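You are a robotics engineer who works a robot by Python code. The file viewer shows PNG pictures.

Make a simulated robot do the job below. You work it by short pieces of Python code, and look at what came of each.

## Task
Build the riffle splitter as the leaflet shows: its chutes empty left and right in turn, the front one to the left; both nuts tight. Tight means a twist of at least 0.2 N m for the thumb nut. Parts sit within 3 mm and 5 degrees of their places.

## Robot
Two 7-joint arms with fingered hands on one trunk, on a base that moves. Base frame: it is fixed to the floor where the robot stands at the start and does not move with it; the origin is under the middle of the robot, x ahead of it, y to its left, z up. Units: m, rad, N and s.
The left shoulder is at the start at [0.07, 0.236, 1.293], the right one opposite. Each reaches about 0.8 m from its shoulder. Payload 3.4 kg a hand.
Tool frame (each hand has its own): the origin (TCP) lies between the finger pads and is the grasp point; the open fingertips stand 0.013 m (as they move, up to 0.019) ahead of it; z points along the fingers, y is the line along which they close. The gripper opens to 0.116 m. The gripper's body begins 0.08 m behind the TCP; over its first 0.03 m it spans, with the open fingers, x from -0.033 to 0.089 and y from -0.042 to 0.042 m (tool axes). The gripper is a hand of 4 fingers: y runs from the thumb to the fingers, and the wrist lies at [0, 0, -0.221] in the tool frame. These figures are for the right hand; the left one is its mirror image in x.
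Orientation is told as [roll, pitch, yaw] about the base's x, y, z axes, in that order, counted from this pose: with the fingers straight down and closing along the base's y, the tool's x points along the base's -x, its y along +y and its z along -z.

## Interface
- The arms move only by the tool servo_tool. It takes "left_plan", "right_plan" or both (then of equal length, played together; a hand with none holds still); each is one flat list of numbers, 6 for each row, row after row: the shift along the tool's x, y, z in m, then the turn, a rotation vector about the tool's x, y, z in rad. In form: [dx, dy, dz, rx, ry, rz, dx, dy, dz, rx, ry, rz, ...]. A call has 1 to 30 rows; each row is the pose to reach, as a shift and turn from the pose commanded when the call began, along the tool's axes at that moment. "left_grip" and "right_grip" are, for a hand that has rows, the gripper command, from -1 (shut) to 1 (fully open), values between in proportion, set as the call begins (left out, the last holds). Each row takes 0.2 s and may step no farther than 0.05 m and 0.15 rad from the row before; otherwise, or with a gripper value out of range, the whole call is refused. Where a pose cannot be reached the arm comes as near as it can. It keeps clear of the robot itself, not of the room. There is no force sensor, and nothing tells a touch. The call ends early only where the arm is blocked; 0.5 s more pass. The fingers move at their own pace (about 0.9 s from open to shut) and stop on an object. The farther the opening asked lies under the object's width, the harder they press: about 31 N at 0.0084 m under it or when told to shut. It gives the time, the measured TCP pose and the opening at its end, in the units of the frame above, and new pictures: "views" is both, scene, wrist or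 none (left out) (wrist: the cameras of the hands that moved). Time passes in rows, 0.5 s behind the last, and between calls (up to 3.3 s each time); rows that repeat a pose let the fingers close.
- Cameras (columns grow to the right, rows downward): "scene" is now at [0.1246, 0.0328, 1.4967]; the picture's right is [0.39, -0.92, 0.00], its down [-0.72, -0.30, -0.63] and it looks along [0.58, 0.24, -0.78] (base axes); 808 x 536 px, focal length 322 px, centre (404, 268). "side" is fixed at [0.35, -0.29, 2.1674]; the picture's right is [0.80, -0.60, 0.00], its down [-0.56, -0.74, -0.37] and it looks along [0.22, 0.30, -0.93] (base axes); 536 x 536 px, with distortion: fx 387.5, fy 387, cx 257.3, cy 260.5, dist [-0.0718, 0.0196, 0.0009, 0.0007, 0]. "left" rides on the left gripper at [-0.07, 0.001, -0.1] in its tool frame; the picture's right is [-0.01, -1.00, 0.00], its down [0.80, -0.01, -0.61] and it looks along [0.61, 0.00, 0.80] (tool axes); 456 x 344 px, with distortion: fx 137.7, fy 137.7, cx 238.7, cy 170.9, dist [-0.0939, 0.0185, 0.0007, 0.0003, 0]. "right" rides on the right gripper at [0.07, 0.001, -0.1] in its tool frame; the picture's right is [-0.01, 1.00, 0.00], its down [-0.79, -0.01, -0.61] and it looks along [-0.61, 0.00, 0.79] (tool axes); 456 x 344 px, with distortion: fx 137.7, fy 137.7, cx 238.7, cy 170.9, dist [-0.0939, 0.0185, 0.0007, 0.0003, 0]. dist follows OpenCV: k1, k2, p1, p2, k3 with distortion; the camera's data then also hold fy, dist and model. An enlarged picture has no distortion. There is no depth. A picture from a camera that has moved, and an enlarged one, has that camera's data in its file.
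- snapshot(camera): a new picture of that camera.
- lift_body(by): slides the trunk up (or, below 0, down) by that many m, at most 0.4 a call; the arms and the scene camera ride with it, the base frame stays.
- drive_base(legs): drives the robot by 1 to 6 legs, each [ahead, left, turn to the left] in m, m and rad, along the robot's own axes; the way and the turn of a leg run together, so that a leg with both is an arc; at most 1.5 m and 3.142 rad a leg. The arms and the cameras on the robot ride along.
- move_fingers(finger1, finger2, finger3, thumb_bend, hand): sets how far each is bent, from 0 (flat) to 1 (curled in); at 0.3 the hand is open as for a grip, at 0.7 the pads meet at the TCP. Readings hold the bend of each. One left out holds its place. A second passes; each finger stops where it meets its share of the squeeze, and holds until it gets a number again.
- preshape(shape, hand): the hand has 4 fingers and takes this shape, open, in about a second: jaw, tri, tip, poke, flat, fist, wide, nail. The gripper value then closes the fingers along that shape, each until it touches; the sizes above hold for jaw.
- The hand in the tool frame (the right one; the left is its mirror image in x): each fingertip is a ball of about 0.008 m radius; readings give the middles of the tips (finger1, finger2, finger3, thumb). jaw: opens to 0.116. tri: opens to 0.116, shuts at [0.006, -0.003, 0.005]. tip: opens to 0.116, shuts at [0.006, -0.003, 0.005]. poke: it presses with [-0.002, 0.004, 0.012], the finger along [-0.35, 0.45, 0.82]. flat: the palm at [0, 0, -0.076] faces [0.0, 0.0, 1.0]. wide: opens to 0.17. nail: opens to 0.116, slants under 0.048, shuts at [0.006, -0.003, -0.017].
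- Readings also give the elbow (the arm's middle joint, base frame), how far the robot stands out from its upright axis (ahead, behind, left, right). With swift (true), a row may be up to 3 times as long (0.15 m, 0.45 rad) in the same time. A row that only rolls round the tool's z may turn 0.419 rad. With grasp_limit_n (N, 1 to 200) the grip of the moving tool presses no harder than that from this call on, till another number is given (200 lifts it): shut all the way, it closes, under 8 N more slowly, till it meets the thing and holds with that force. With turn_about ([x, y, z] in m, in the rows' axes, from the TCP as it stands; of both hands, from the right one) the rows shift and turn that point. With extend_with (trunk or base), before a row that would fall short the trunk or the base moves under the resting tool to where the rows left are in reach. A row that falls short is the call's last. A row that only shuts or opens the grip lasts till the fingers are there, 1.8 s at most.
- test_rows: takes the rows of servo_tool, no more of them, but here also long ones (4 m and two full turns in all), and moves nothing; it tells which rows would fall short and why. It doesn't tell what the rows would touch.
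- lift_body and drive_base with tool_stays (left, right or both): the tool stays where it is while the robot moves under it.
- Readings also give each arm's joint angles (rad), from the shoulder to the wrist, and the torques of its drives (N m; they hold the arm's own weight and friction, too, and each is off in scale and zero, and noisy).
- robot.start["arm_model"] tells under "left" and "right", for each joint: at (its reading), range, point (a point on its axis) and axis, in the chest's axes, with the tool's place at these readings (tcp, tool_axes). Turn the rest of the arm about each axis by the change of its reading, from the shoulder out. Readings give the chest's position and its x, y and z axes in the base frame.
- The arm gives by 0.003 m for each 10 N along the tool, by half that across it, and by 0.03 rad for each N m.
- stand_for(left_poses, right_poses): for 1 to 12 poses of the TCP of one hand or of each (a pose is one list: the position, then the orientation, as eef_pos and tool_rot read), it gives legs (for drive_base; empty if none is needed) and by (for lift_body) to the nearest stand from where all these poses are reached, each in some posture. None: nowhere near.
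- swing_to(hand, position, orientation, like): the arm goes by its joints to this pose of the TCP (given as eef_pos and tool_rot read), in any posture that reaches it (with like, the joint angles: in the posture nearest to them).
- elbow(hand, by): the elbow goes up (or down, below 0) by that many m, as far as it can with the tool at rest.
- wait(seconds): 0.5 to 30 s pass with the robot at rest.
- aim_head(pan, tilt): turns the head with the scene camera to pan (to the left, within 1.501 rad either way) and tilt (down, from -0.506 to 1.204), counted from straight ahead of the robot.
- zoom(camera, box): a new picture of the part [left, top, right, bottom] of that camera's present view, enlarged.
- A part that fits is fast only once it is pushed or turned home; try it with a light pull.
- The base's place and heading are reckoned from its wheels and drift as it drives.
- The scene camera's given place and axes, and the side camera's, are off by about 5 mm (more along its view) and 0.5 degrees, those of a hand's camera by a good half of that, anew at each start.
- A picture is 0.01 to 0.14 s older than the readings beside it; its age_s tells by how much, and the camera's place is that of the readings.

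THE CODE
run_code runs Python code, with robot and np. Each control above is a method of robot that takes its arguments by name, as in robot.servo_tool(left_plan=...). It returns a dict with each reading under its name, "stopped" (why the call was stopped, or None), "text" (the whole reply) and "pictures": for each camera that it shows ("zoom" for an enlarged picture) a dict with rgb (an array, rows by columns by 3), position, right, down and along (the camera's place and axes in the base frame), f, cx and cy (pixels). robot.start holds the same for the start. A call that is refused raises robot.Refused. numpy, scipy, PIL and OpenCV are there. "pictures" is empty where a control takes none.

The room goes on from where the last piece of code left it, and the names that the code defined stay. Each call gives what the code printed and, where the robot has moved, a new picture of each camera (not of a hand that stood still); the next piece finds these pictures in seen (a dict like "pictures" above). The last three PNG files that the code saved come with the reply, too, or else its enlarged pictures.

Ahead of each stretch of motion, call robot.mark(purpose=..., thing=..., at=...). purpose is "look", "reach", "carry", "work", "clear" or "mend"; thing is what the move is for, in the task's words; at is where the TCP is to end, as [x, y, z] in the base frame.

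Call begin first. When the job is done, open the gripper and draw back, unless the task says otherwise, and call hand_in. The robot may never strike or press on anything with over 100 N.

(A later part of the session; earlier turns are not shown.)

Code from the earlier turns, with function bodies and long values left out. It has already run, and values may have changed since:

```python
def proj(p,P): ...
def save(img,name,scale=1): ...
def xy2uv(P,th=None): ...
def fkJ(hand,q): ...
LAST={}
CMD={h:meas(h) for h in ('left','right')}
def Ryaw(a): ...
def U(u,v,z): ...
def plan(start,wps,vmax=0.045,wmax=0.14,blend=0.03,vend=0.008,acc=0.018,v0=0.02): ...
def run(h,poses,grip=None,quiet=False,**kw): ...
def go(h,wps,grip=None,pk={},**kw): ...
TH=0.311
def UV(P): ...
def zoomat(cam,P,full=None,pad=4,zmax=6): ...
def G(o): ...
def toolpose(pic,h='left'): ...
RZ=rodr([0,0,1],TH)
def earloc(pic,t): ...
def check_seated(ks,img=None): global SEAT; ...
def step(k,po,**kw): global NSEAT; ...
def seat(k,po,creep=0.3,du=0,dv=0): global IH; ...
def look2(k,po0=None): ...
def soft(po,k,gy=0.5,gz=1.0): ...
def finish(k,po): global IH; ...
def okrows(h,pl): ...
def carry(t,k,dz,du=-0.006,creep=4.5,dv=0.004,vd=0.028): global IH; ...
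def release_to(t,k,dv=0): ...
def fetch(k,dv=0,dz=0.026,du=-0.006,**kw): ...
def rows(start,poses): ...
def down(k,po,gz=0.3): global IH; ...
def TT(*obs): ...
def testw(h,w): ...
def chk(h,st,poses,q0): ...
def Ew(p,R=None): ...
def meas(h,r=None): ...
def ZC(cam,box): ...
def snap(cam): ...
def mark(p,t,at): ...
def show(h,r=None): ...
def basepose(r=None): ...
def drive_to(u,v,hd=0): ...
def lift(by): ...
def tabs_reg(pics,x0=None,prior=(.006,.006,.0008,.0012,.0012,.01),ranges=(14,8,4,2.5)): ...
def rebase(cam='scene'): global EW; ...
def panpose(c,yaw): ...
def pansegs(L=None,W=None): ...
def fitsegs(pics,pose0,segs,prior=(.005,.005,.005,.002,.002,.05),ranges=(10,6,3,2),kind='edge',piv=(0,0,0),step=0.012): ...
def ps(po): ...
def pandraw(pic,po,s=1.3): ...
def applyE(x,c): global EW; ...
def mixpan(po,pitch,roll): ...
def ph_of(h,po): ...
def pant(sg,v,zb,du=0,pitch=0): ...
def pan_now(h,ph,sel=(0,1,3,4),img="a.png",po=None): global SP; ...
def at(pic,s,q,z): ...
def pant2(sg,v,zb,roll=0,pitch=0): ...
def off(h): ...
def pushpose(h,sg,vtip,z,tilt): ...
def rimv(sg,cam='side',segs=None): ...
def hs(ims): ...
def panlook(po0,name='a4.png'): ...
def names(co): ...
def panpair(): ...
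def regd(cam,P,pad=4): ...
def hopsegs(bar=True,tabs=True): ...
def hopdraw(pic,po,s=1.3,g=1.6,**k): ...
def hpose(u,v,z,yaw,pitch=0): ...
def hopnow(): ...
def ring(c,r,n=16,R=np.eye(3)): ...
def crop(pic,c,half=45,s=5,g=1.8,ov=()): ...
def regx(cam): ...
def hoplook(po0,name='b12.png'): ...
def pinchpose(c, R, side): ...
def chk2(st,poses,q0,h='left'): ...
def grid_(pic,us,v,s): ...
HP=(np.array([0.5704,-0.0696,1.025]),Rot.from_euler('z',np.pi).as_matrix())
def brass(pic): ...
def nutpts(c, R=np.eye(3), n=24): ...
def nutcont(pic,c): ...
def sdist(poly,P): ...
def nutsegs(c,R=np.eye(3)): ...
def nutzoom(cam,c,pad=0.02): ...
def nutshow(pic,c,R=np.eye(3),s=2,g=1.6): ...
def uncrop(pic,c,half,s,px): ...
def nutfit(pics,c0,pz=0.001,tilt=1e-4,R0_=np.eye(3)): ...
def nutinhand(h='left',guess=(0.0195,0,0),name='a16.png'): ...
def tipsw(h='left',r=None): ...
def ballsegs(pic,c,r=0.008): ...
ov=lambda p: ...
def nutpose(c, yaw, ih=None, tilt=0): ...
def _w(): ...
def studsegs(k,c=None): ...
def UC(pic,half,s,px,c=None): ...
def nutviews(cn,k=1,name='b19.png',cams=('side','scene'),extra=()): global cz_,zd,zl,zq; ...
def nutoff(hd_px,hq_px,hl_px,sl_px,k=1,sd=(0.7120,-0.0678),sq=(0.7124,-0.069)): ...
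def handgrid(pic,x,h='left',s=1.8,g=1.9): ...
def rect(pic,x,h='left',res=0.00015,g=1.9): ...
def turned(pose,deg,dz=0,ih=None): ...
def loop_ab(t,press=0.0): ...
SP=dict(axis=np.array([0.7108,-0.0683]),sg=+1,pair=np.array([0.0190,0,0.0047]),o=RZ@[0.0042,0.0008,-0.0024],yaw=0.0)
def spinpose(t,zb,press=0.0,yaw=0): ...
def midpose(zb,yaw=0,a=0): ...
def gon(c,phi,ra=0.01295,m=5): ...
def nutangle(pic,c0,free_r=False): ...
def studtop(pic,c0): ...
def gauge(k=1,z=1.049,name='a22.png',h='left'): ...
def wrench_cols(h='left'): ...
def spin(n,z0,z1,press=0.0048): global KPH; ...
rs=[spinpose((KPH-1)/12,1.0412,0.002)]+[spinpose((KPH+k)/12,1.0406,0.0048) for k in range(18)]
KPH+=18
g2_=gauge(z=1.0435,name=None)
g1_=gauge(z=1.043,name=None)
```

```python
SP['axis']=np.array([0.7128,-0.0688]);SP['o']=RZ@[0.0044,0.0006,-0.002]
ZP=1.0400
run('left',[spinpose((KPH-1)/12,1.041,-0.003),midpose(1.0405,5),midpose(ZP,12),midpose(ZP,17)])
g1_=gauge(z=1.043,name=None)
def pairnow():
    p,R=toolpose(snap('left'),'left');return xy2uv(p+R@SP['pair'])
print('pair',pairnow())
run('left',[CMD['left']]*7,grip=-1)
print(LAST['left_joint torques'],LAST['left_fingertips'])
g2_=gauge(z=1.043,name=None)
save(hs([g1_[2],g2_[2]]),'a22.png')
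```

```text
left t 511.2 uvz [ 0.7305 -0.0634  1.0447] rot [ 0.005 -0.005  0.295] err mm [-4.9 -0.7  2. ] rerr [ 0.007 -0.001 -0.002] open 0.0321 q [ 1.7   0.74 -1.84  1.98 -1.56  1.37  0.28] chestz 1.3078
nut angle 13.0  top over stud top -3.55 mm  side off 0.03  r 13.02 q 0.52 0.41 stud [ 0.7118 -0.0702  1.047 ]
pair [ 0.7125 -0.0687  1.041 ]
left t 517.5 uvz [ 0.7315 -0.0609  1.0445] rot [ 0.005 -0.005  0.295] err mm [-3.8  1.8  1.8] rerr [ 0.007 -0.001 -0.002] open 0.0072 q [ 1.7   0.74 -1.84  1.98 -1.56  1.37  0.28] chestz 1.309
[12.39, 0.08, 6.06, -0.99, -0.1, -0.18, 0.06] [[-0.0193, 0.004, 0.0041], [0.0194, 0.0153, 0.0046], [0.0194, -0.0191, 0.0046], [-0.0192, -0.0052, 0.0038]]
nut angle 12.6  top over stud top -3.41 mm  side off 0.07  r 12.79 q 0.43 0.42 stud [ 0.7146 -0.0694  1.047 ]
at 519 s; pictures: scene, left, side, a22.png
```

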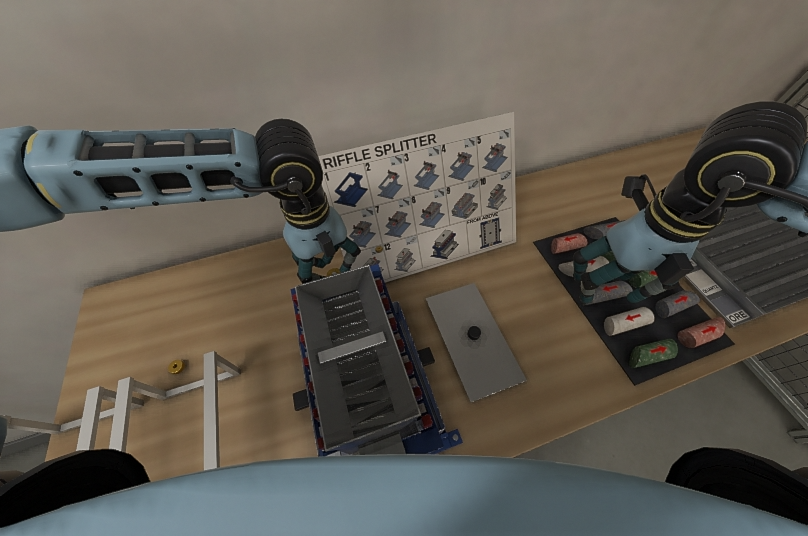

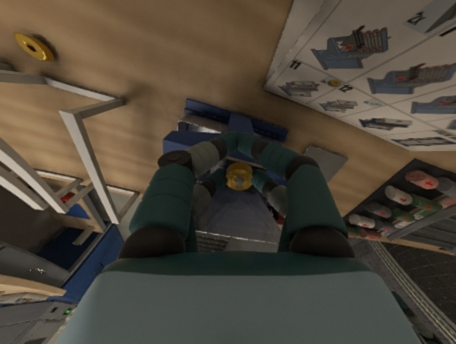

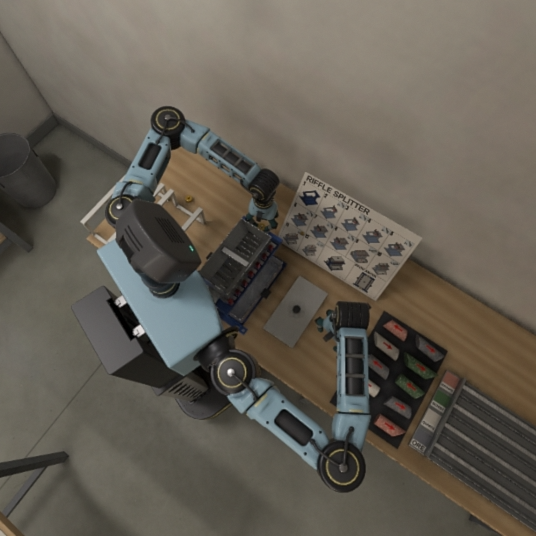

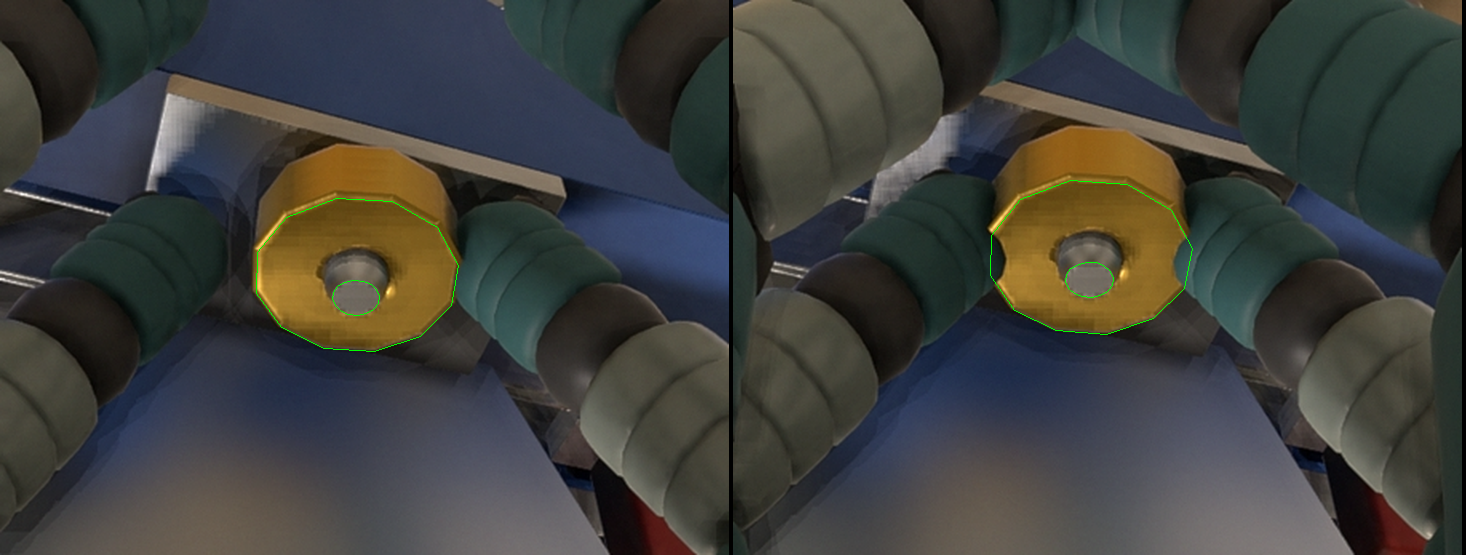

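```python
def nuttorque(tq0,h='left',ih=(0.0192,0,0.0045)):
    """wrench at the nut from the joint torques less those of the unloaded arm: [force, moment about z]"""
    q=np.array(LAST[h+'_joint angles']);t,Rt,J,P=fkJ(h,q);c=t+Rt@np.array(ih);A=(J[3:]/0.2).T
    Jn=np.c_[np.cross(A,c-P),A[:,2]];w=1/np.array([1.0,1.0,0.8,0.6,0.25,0.25,0.04])
    x=np.linalg.lstsq(Jn*w[:,None],(np.array(LAST[h+'_joint torques'])-tq0)*w,rcond=None)[0];return x.round(2)
TQ0=np.array([11.2,0.2,5.3,-1.0,0.03,-0.03,0.06])
c0_=CMD['left'];ih_=np.array([0.0192,-0.001,0.0045]);ims_=[]
mark('work','thumb nut',turned(meas('left'),-34,ih=ih_)[0])
for seq in((4,10,17),(23,29,34)):
    run('left',[turned(c0_,-a,ih=ih_) for a in seq])
    print(LAST['left_joint torques'],nuttorque(TQ0),LAST['left_fingertips'][1:3])
    ims_.append(gauge(z=1.043,name=None)[2])
save(hs(ims_),'a22.png')
```

```text
left t 520.9 uvz [ 0.7324 -0.0665  1.0447] rot [0.004 0.    0.004] err mm [-4.1  1.7  2. ] rerr [0.004 0.001 0.004] open 0.0072 q [ 1.69  0.72 -1.83  1.96 -1.56  1.38 -0.01] chestz 1.3091
[12.27, -0.73, 6.5, -1.04, -0.03, -0.69, -0.08] [ 1.35 -2.61  1.62 -0.2 ] [[0.0191, 0.0158, 0.0043], [0.0194, -0.0191, 0.0046]]
nut angle 5.0  top over stud top -3.98 mm  side off 0.38  r 13.28 q 0.52 0.56 stud [ 0.7123 -0.069   1.047 ]
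left t 524.9 uvz [ 0.7315 -0.0712  1.0448] rot [ 0.008 -0.003 -0.295] err mm [-4.4  2.7  2.1] rerr [ 0.008 -0.003  0.001] open 0.0072 q [ 1.67  0.7  -1.83  1.95 -1.58  1.37 -0.3 ] chestz 1.3138
[12.41, -1.19, 6.98, -0.42, 0.21, -0.82, -0.2] [ 0.41 -3.61  2.84 -0.33] [[0.0191, 0.0158, 0.0043], [0.0194, -0.0191, 0.0046]]
nut angle 16.4  top over stud top -4.12 mm  side off 0.32  r 13.23 q 0.53 0.66 stud [ 0.7137 -0.0693  1.047 ]
at 526 s; pictures: scene, left, side, a22.png
```

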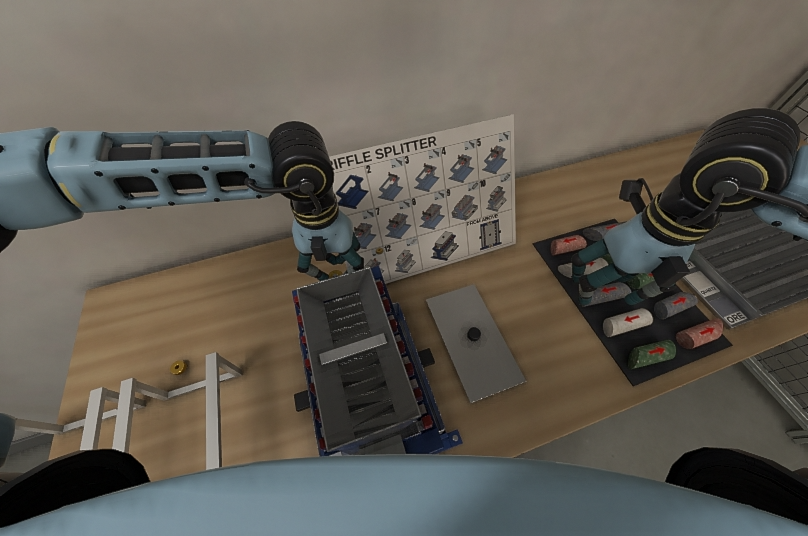

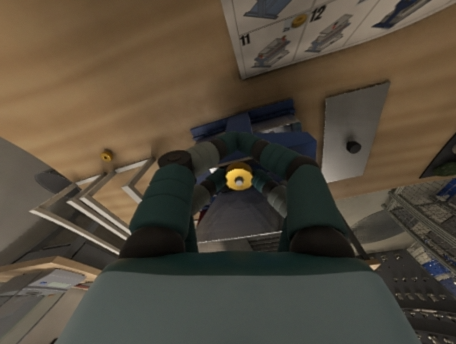

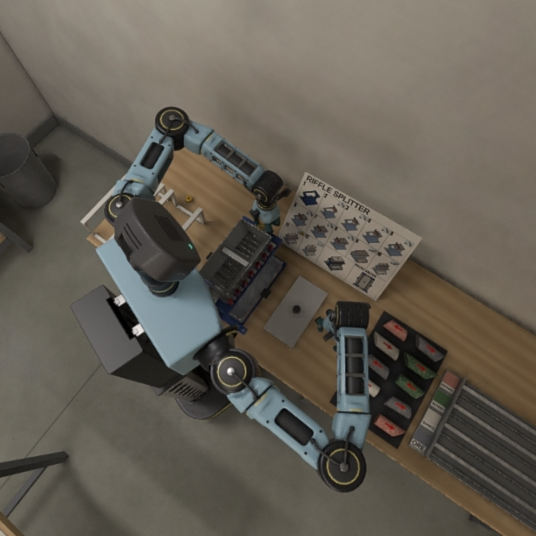

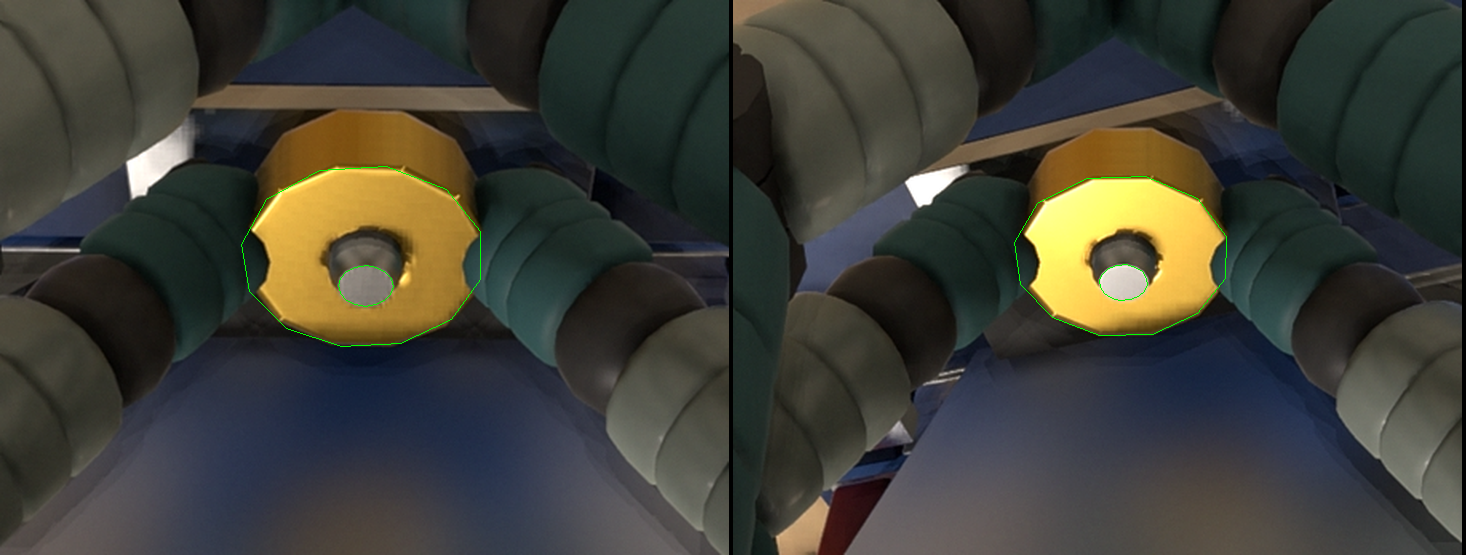

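```python
SP['axis']=np.array([0.7132,-0.0678])
def regrip_twist(k=1,a0=17,a1=-17,tq0=None):
    run('left',[CMD['left']]*3+[midpose(ZP,a) for a in np.linspace(a1,a0,6)[1:]],grip=G(0.034),quiet=True)
    print('free',LAST['left_joint torques']);i0=gauge(k,z=1.043,name=None)[2]
    c0=CMD['left'];n=a0-a1
    run('left',[c0]*7+[turned(c0,-a*n/34,ih=SP['pair']) for a in(4,10,17,23,29,34)],grip=-1)
    print(LAST['left_joint torques'],nuttorque(TQ0,ih=SP['pair']),LAST['left_fingertips'])
    save(hs([i0,gauge(k,z=1.043,name=None)[2]]),'a22.png')
regrip_twist()
```

```text
free [10.9, -0.29, 5.53, -0.73, 0.03, -0.03, 0.09]
nut angle 17.5  top over stud top -3.40 mm  side off 0.10  r 12.97 q 0.50 0.42 stud [ 0.7134 -0.0696  1.047 ]
left t 539.3 uvz [ 0.7247 -0.0696  1.0439] rot [ 0.009  0.022 -0.279] err mm [-11.1   3.2   1.2] rerr [0.008 0.022 0.017] open 0.0047 q [ 1.66  0.7  -1.82  1.94 -1.56  1.38 -0.29] chestz 1.314
[18.51, 1.22, 8.94, -5.72, -3.98, -1.3, -0.65] [18.32  0.29  3.96 -0.72] [[-0.0189, 0.0051, 0.0036], [0.0186, 0.0139, 0.0032], [0.0188, -0.0151, 0.0035], [-0.0191, -0.0033, 0.0024]]
nut angle 5.5  top over stud top -3.98 mm  side off 0.24  r 13.04 q 0.52 0.66 stud [ 0.7129 -0.0687  1.047 ]
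at 539 s; pictures: scene, left, side, a22.png
```

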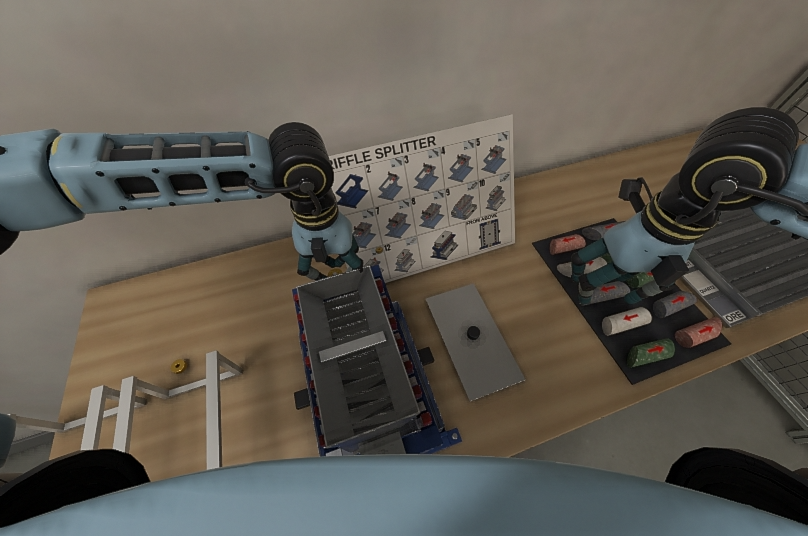

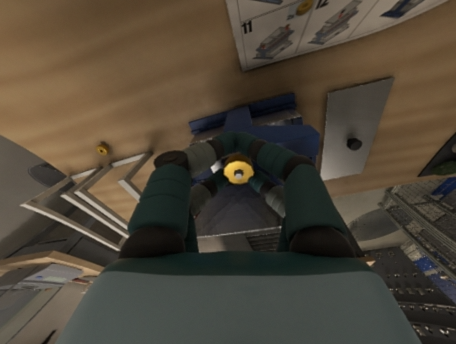

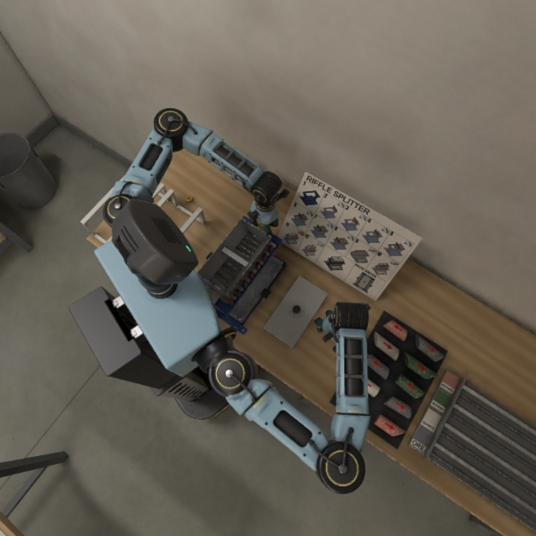

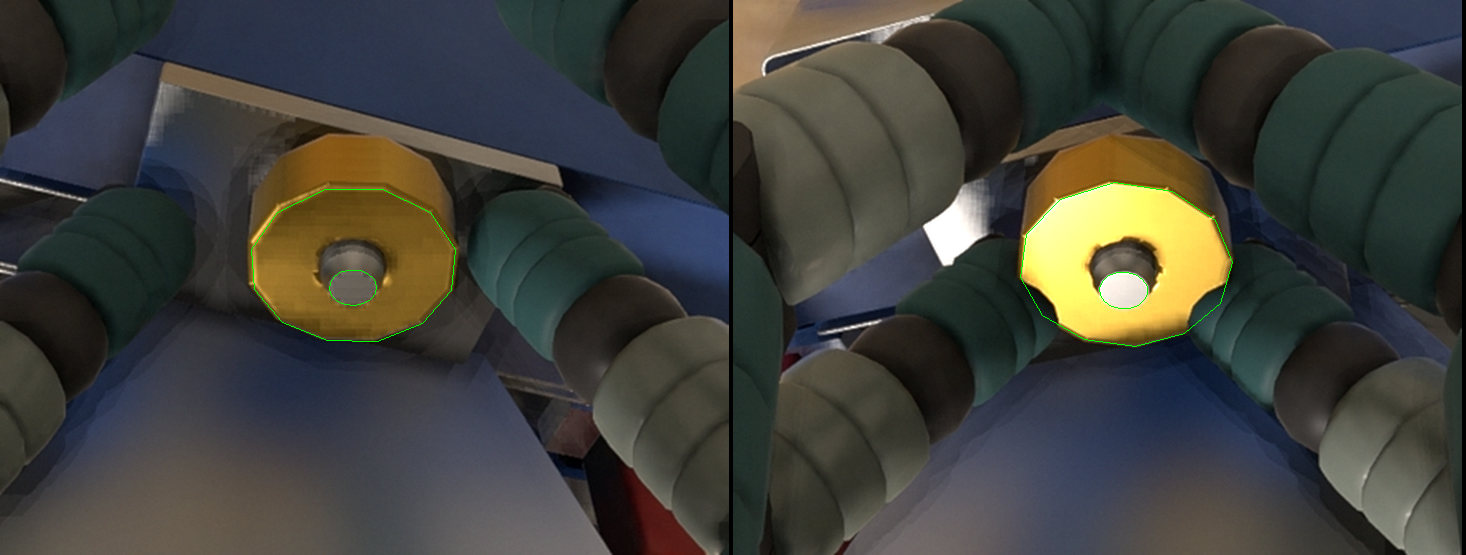

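```python
N1=np.array([0.7297,0.287,0.863]);Y1=np.radians(8)
pg_=pinchpose([N1[0],N1[1],0.8597],Ryaw(Y1),+1)
mark('clear','thumb nut',midpose(1.10,0,0.01)[0]-SP['o'])
run('left',[CMD['left']]*3+[midpose(1.043,-12,0.002),midpose(1.052,-6,0.004),midpose(1.07,0,0.008)],grip=G(0.037))
g_=gauge(z=1.043)
def _w():
    o=RZ@[0.004,0.002,-0.002]
    w=[(U(0.765,-0.045,1.085)+o,Ryaw(0)),(U(0.77,0.15,1.06)+o,Ryaw(Y1)),(pg_[0]+RZ@[0.008,0,0.12]+o,pg_[1]),(pg_[0]+[0,0,0.03]+o,pg_[1],0.025)]
    okrows('left',plan(CMD['left'],w+[(pg_[0]+o,pg_[1])]));return w
mark('reach','thumb nut',pg_[0])
go('left',_w(),pk=dict(blend=0.05,v0=0.018,vend=0.008))
zl=nutzoom('left',N1,0.03);c2_,t_,i_=nutfit([zl],N1,1e-2);print('wrist',c2_,i_,xy2uv(toolpose(zl)[0]))
save(nutshow(zl,c2_),'a16.png')
save(np.clip(zoomat('scene',[[0.66,0.22,0.85],[0.78,0.37,1.05],[0.66,0.37,0.96]])['rgb']*1.7,0,255),'b16.png',1.3)
```

```text
left t 541.8 uvz [ 0.7395 -0.0679  1.0753] rot [ 0.005  0.001 -0.004] err mm [-5.1 -0.7  2.6] rerr [ 0.004  0.002 -0.004] open 0.038 q [ 1.71  0.73 -1.78  1.94 -1.52  1.43 -0.05] chestz 1.3136
nut angle 8.0  top over stud top -3.56 mm  side off 0.03  r 13.22 q 0.60 0.55 stud [ 0.7108 -0.0701  1.047 ]
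left t 545.7 uvz [0.7481 0.2892 0.8945] rot [ 0.002 -0.004  0.137] err mm [-4.2 -2.4  2.3] rerr [ 0.004 -0.003 -0.003] open 0.038 q [ 1.46  1.64 -2.09  1.86 -1.78  0.97 -0.82] chestz 1.3085
wrist [0.7276 0.2824 0.859 ] 0.54 [0.749  0.2876 0.8953]
at 546 s; pictures: scene, left, side, a22.png, a16.png, b16.png
```

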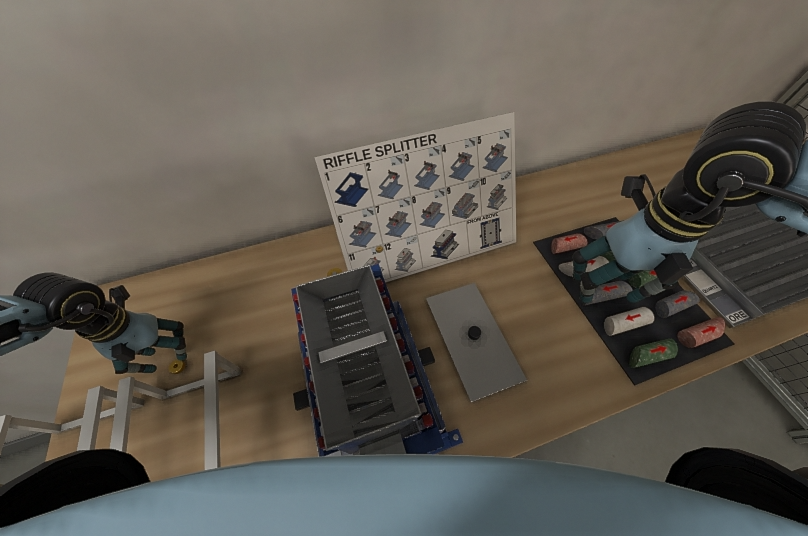

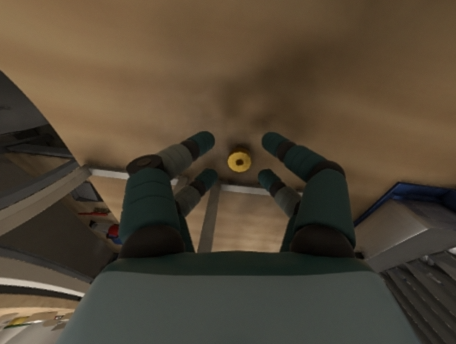

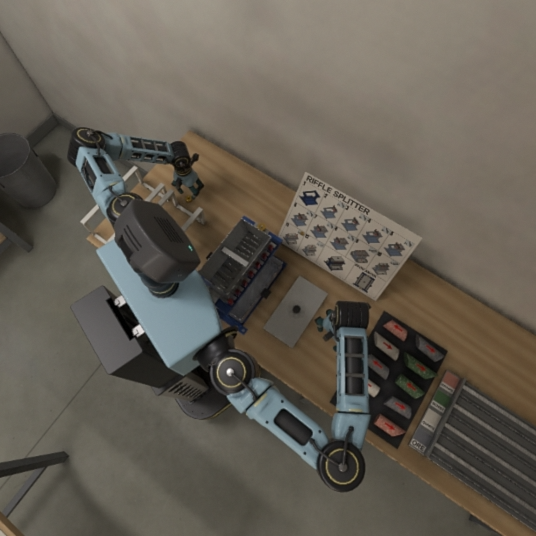

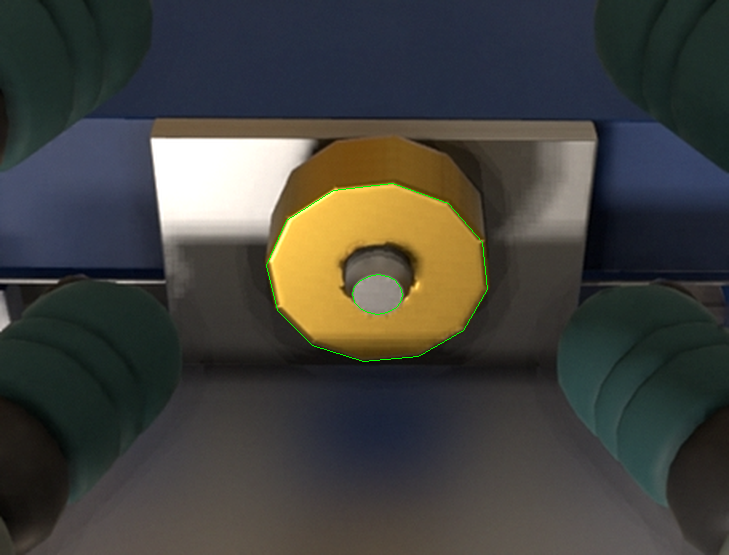

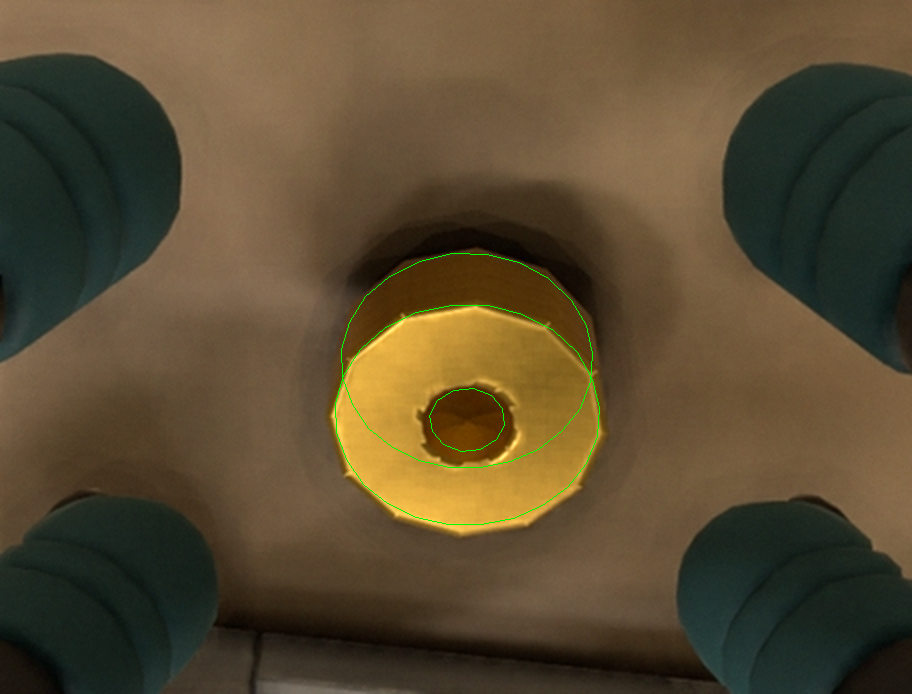

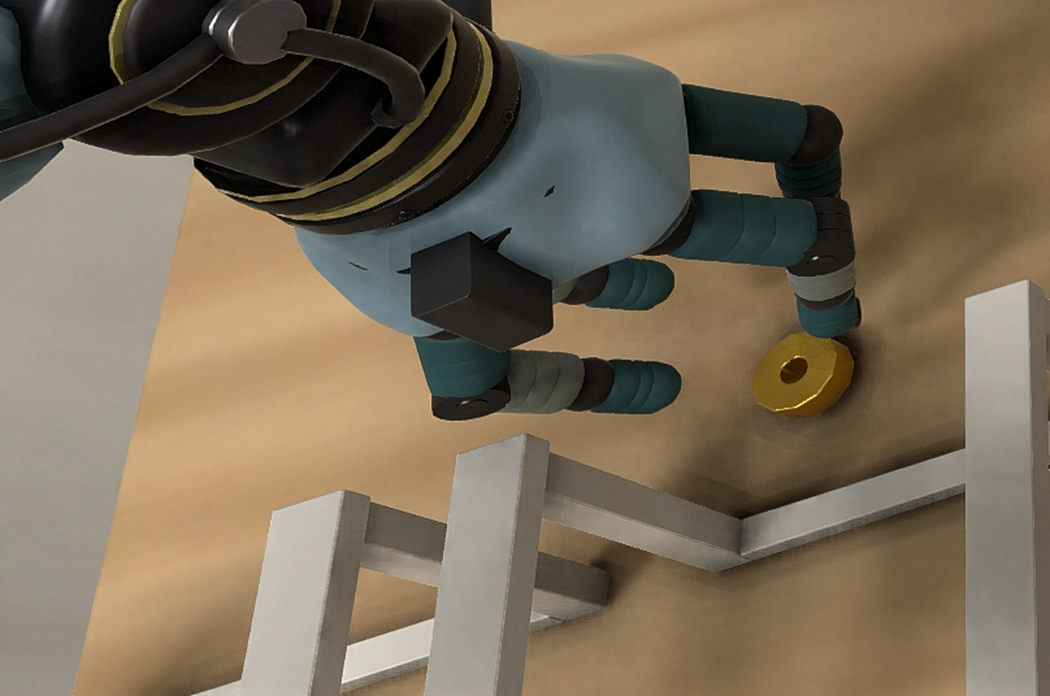

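```python
def nut_by_size(pic,c0,ra0=13.1):
    c,phi,ra,q=nutangle(pic,c0);cam=xy2uv(pic['position']);c2=cam+(c-cam)*ra0/ra
    p,R=toolpose(pic);print('on plane',c.round(4),'ra %.2f phi %.1f q %.2f'%(ra,phi,q),'by size',c2.round(4),'in hand',(R.T@(U(*c2)-p)).round(4));return c,c2
c1_,c2_=nut_by_size(zl,np.array([0.730,0.283,0.863]))
zq=nutzoom('scene',N1);cq_=nutangle(zq,N1);print(cq_)
print(TT((zl,1,proj(zl,UV([c1_]))[0]),(zq,1,proj(zq,UV([cq_[0]]))[0])))
```

```text
on plane [0.7297 0.2827 0.863 ] ra 12.86 phi 20.5 q 0.60 by size [0.7281 0.2825 0.8606] in hand [ 0.0215 -0.0024  0.0347]
(array([0.7294, 0.2869, 0.863 ]), np.float64(19.482236335995353), np.float64(13.045659445424098), np.float64(0.3539102321730024))
(array([0.7293, 0.2843, 0.8643]), [0.0018, 0.0018])
at 546 s; pictures: 1156_zoom.png
```

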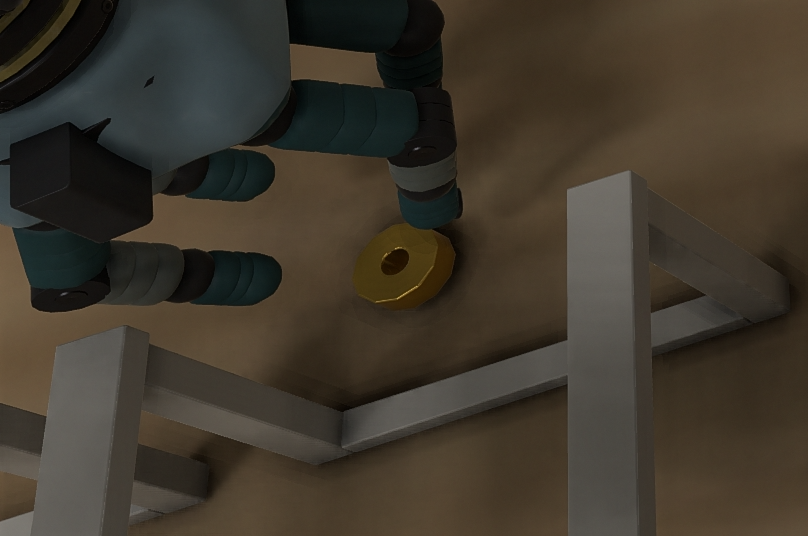

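```python
p_,R_=CMD['left'];tg_=p_+R_@[0.0012,-0.0024,0.0318]
mark('reach','thumb nut',tg_-off('left'))
go('left',[(tg_,R_,0.012)],pk=dict(v0=0.008,vend=0.003))
print(LAST['left_joint torques'])
zl=nutzoom('left',N1,0.03);c1_,c2_=nut_by_size(zl,np.array([0.729,0.283,0.862]));print(xy2uv(toolpose(zl)[0]))
T2_=tipsw();zq=nutzoom('scene',N1)
save(hs([nutshow(zl,c2_),crop(zq,N1,110,4,2.0)]),'a16.png')
```

```text
left t 546.8 uvz [0.7478 0.2888 0.8636] rot [ 0.004 -0.002  0.134] err mm [-3.7 -0.3  3.2] rerr [ 0.004 -0.    -0.006] open 0.038 q [ 1.4   1.55 -2.13  1.79 -1.77  0.86 -0.8 ] chestz 1.3085
[4.87, 1.87, 3.33, -0.57, -0.05, -0.04, 0.11]
on plane [0.7288 0.284  0.862 ] ra 13.17 phi 21.3 q 0.60 by size [0.7292 0.2841 0.8625] in hand [ 0.0202 -0.0014  0.0025]
[0.7491 0.2882 0.865 ]
at 547 s; pictures: scene, left, side, a16.png
```

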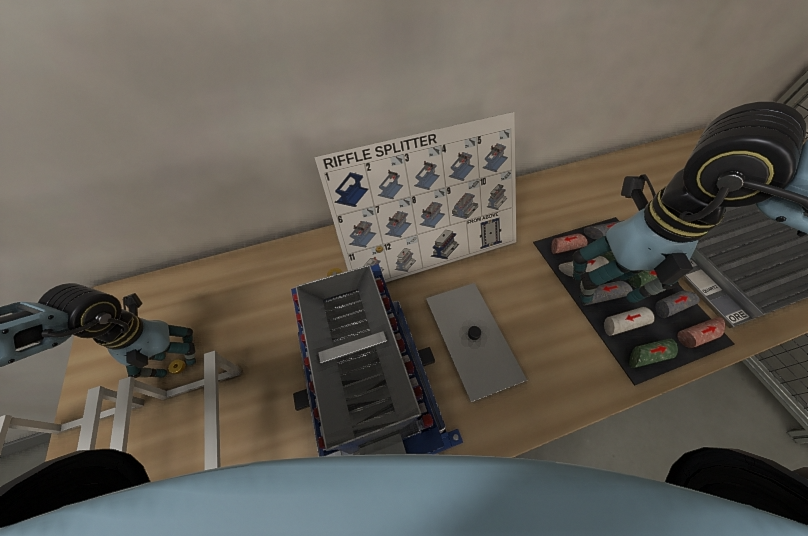

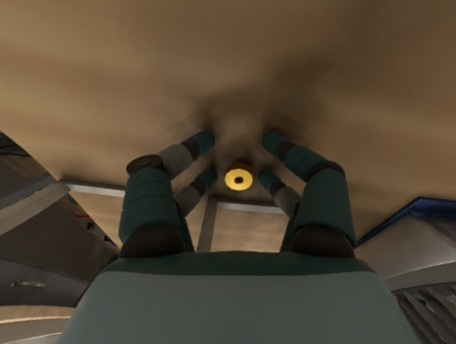

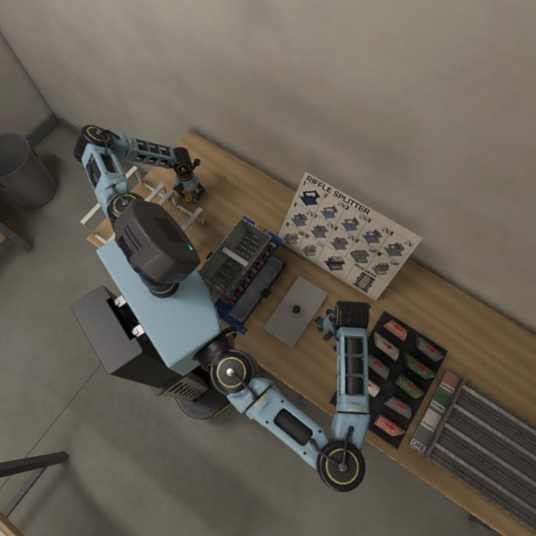

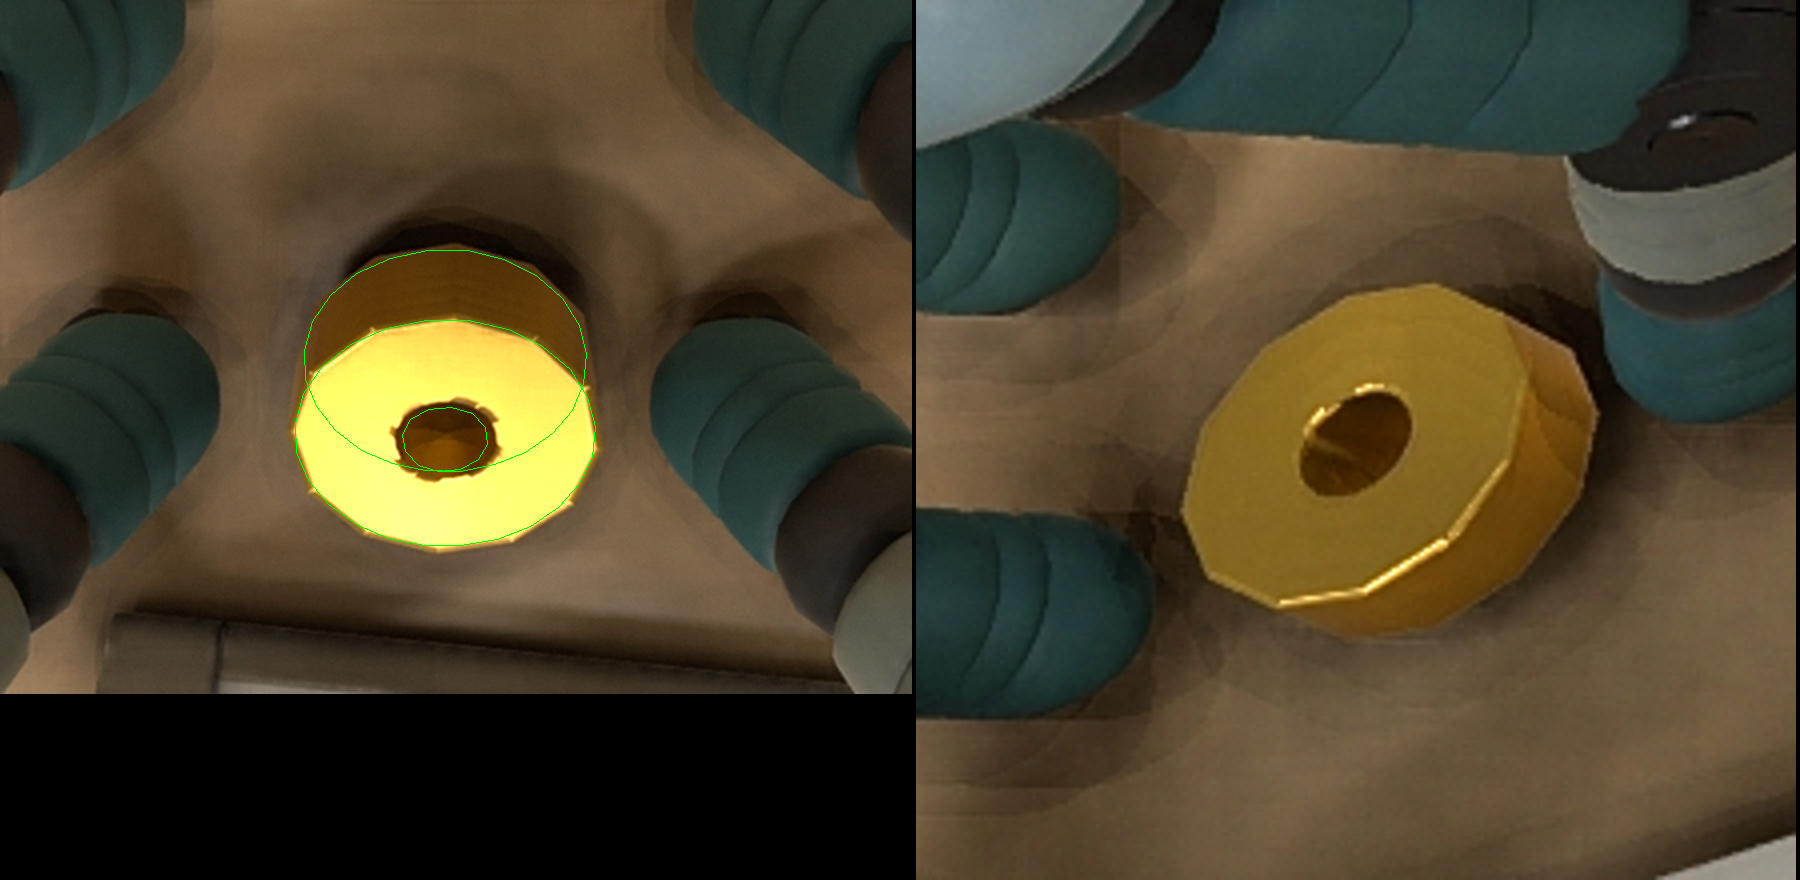

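```python
p_,R_=CMD['left'];tg_=p_+R_@[0.0004,-0.0006,0.0013]
run('left',[(tg_,R_)]*9,grip=-1)
print(LAST['left_fingertips'])
assert 0.030<LAST['left_fingertips'][1][1]-LAST['left_fingertips'][2][1]<0.037
mark('carry','thumb nut',U(0.4114,-0.0688,1.058))
go('left',[(tg_+[0,0,0.04],R_,0.015),(tg_+RZ@[0.005,-0.005,0.14],R_,0.035),(U(0.73,0.25,1.10),Ryaw(np.radians(-25)),0.04)],pk=dict(v0=0.004,vend=0.012,acc=0.01,blend=0.04))
def nutih(name='a16.png'):
    pic=snap('left');p,R=toolpose(pic);c0=xy2uv(p+R@[0.0194,0,0.0008]);pic=nutzoom('left',c0,0.025);c1,c2=nut_by_size(pic,c0)
    p,R=toolpose(pic);print('in hand on plane',(R.T@(U(*c1)-p)).round(4),LAST['left_fingertips'])
    save(nutshow(pic,c1),name);return R.T@(U(*c1)-p),pic
NI1,zl=nutih()
```

```text
left t 549.1 uvz [0.7474 0.2867 0.863 ] rot [ 0.001 -0.002  0.135] err mm [-3.7 -1.7  3.9] rerr [ 0.002 -0.001 -0.005] open 0.0069 q [ 1.4   1.55 -2.13  1.79 -1.77  0.86 -0.79] chestz 1.3085
[[-0.019, 0.0067, 0.0044], [0.0182, 0.016, 0.0042], [0.0196, -0.0179, 0.0036], [-0.0191, -0.0024, 0.0018]]
left t 552.5 uvz [0.726  0.2491 1.1025] rot [ 0.004  0.004 -0.44 ] err mm [-4.  -0.9  2.5] rerr [ 0.004  0.003 -0.004] open 0.0069 q [ 1.66  1.86 -1.59  2.23 -1.55  1.64 -1.31] chestz 1.3083
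on plane [0.7075 0.2567 1.1028] ra 13.25 phi 23.5 q 0.55 by size [0.7084 0.2563 1.104 ] in hand [ 0.0185 -0.0016 -0.0004]
in hand on plane [ 0.0195 -0.0017  0.0007] [[-0.019, 0.0067, 0.0044], [0.0182, 0.016, 0.0042], [0.0196, -0.0179, 0.0036], [-0.0191, -0.0024, 0.0018]]
at 554 s; pictures: scene, left, side, a16.png
```

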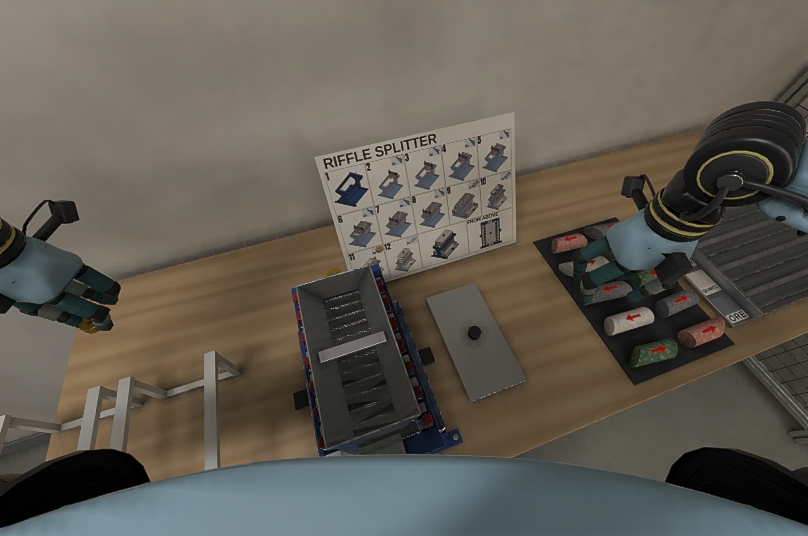

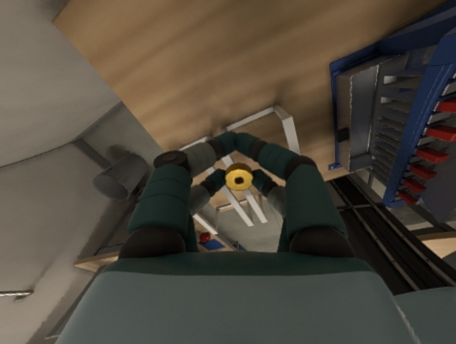

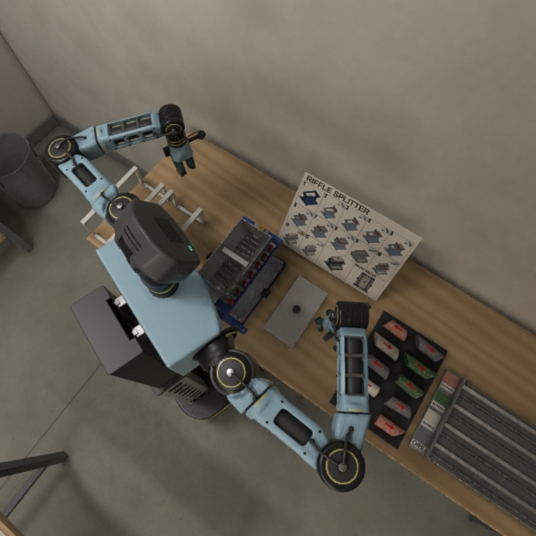

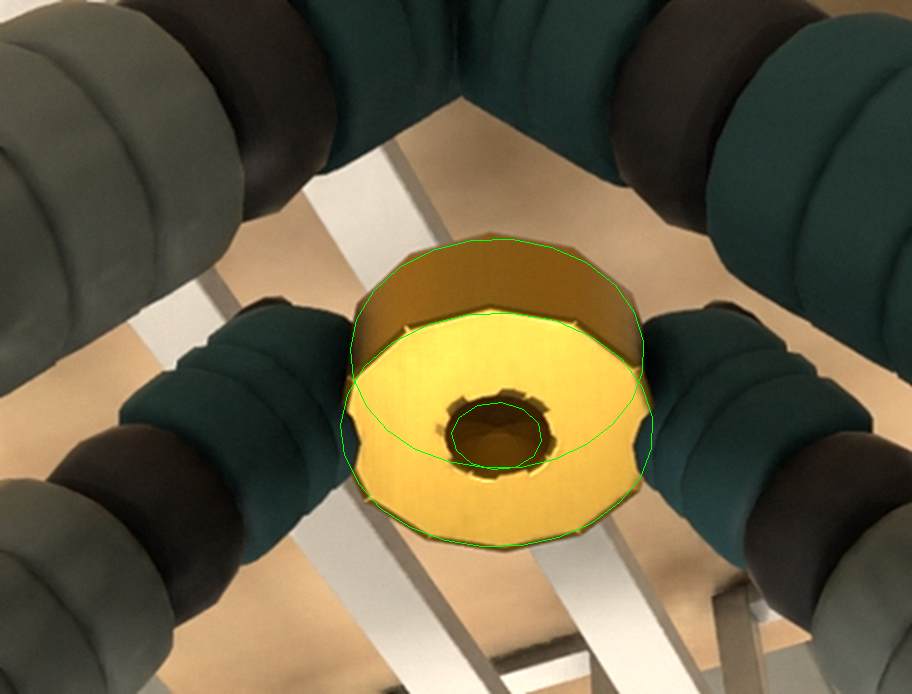

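```python
b0_,h0_=basepose()
drive_to(0.15,0.0,h0_-TH)
zq=rebase()
show('left');show('right')
save(hopdraw(zq,HP,1.5),'a15.png')
NIN=np.array([0.0192,-0.0015,0.0005])
def _w():
    o=RZ@[0.004,0.002,-0.002]
    w=[nutpose(*a) for a in(((0.57,0.12,1.12),-70),((0.46,-0.03,1.12),-135),((0.422,-0.0688,1.11),-165),((0.4304,-0.0688,1.076),-165))]
    return [(p+o,R,v) for (p,R),v in zip(w,(0.04,0.04,0.035,0.012))]
w1_=_w()
pl1=plan(CMD['left'],w1_,blend=0.04)
ext=[nutpose((0.4304,-0.0688,1.045),a) for a in(-165,-180,-198)]
sub=pl1[::2][-20:]+ext
print(robot.test_rows(left_plan=rows(CMD['left'],sub))['text'])
```

```text
base [0.1465 0.0048 0.    ] -0.3324 None
rebase [-2.4 -0.2 -0.7  0.3  0.4  0.3] {'tabs': 8, 'n': 218, 'inl': 0.8}
left t 558.1 uvz [0.5784 0.304  1.1032] rot [ 0.007 -0.002 -0.441] err mm [-5.6 -0.4  3.2] rerr [ 0.007 -0.003  0.005] open 0.0069 q [ 1.66  1.86 -1.59  2.24 -1.55  1.64 -1.31] chestz 1.3087
right t 558.1 uvz [ 0.3864 -0.3827  1.0987] rot [-0.001  0.008  2.811] err mm [-4.6  3.4  1.9] rerr [ 0.001 -0.008  0.004] open 0.0497 q [ 1.73  1.44 -1.69  2.32 -1.54  1.58 -0.7 ] chestz 1.3087
every row is in reach
left fingertips at the last pose, as now bent (base frame): [[0.387, 0.057, 1.042], [0.425, 0.047, 1.042], [0.425, 0.081, 1.043], [0.387, 0.066, 1.044]]
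at 561 s; pictures: scene, right, left, side, a15.png
```

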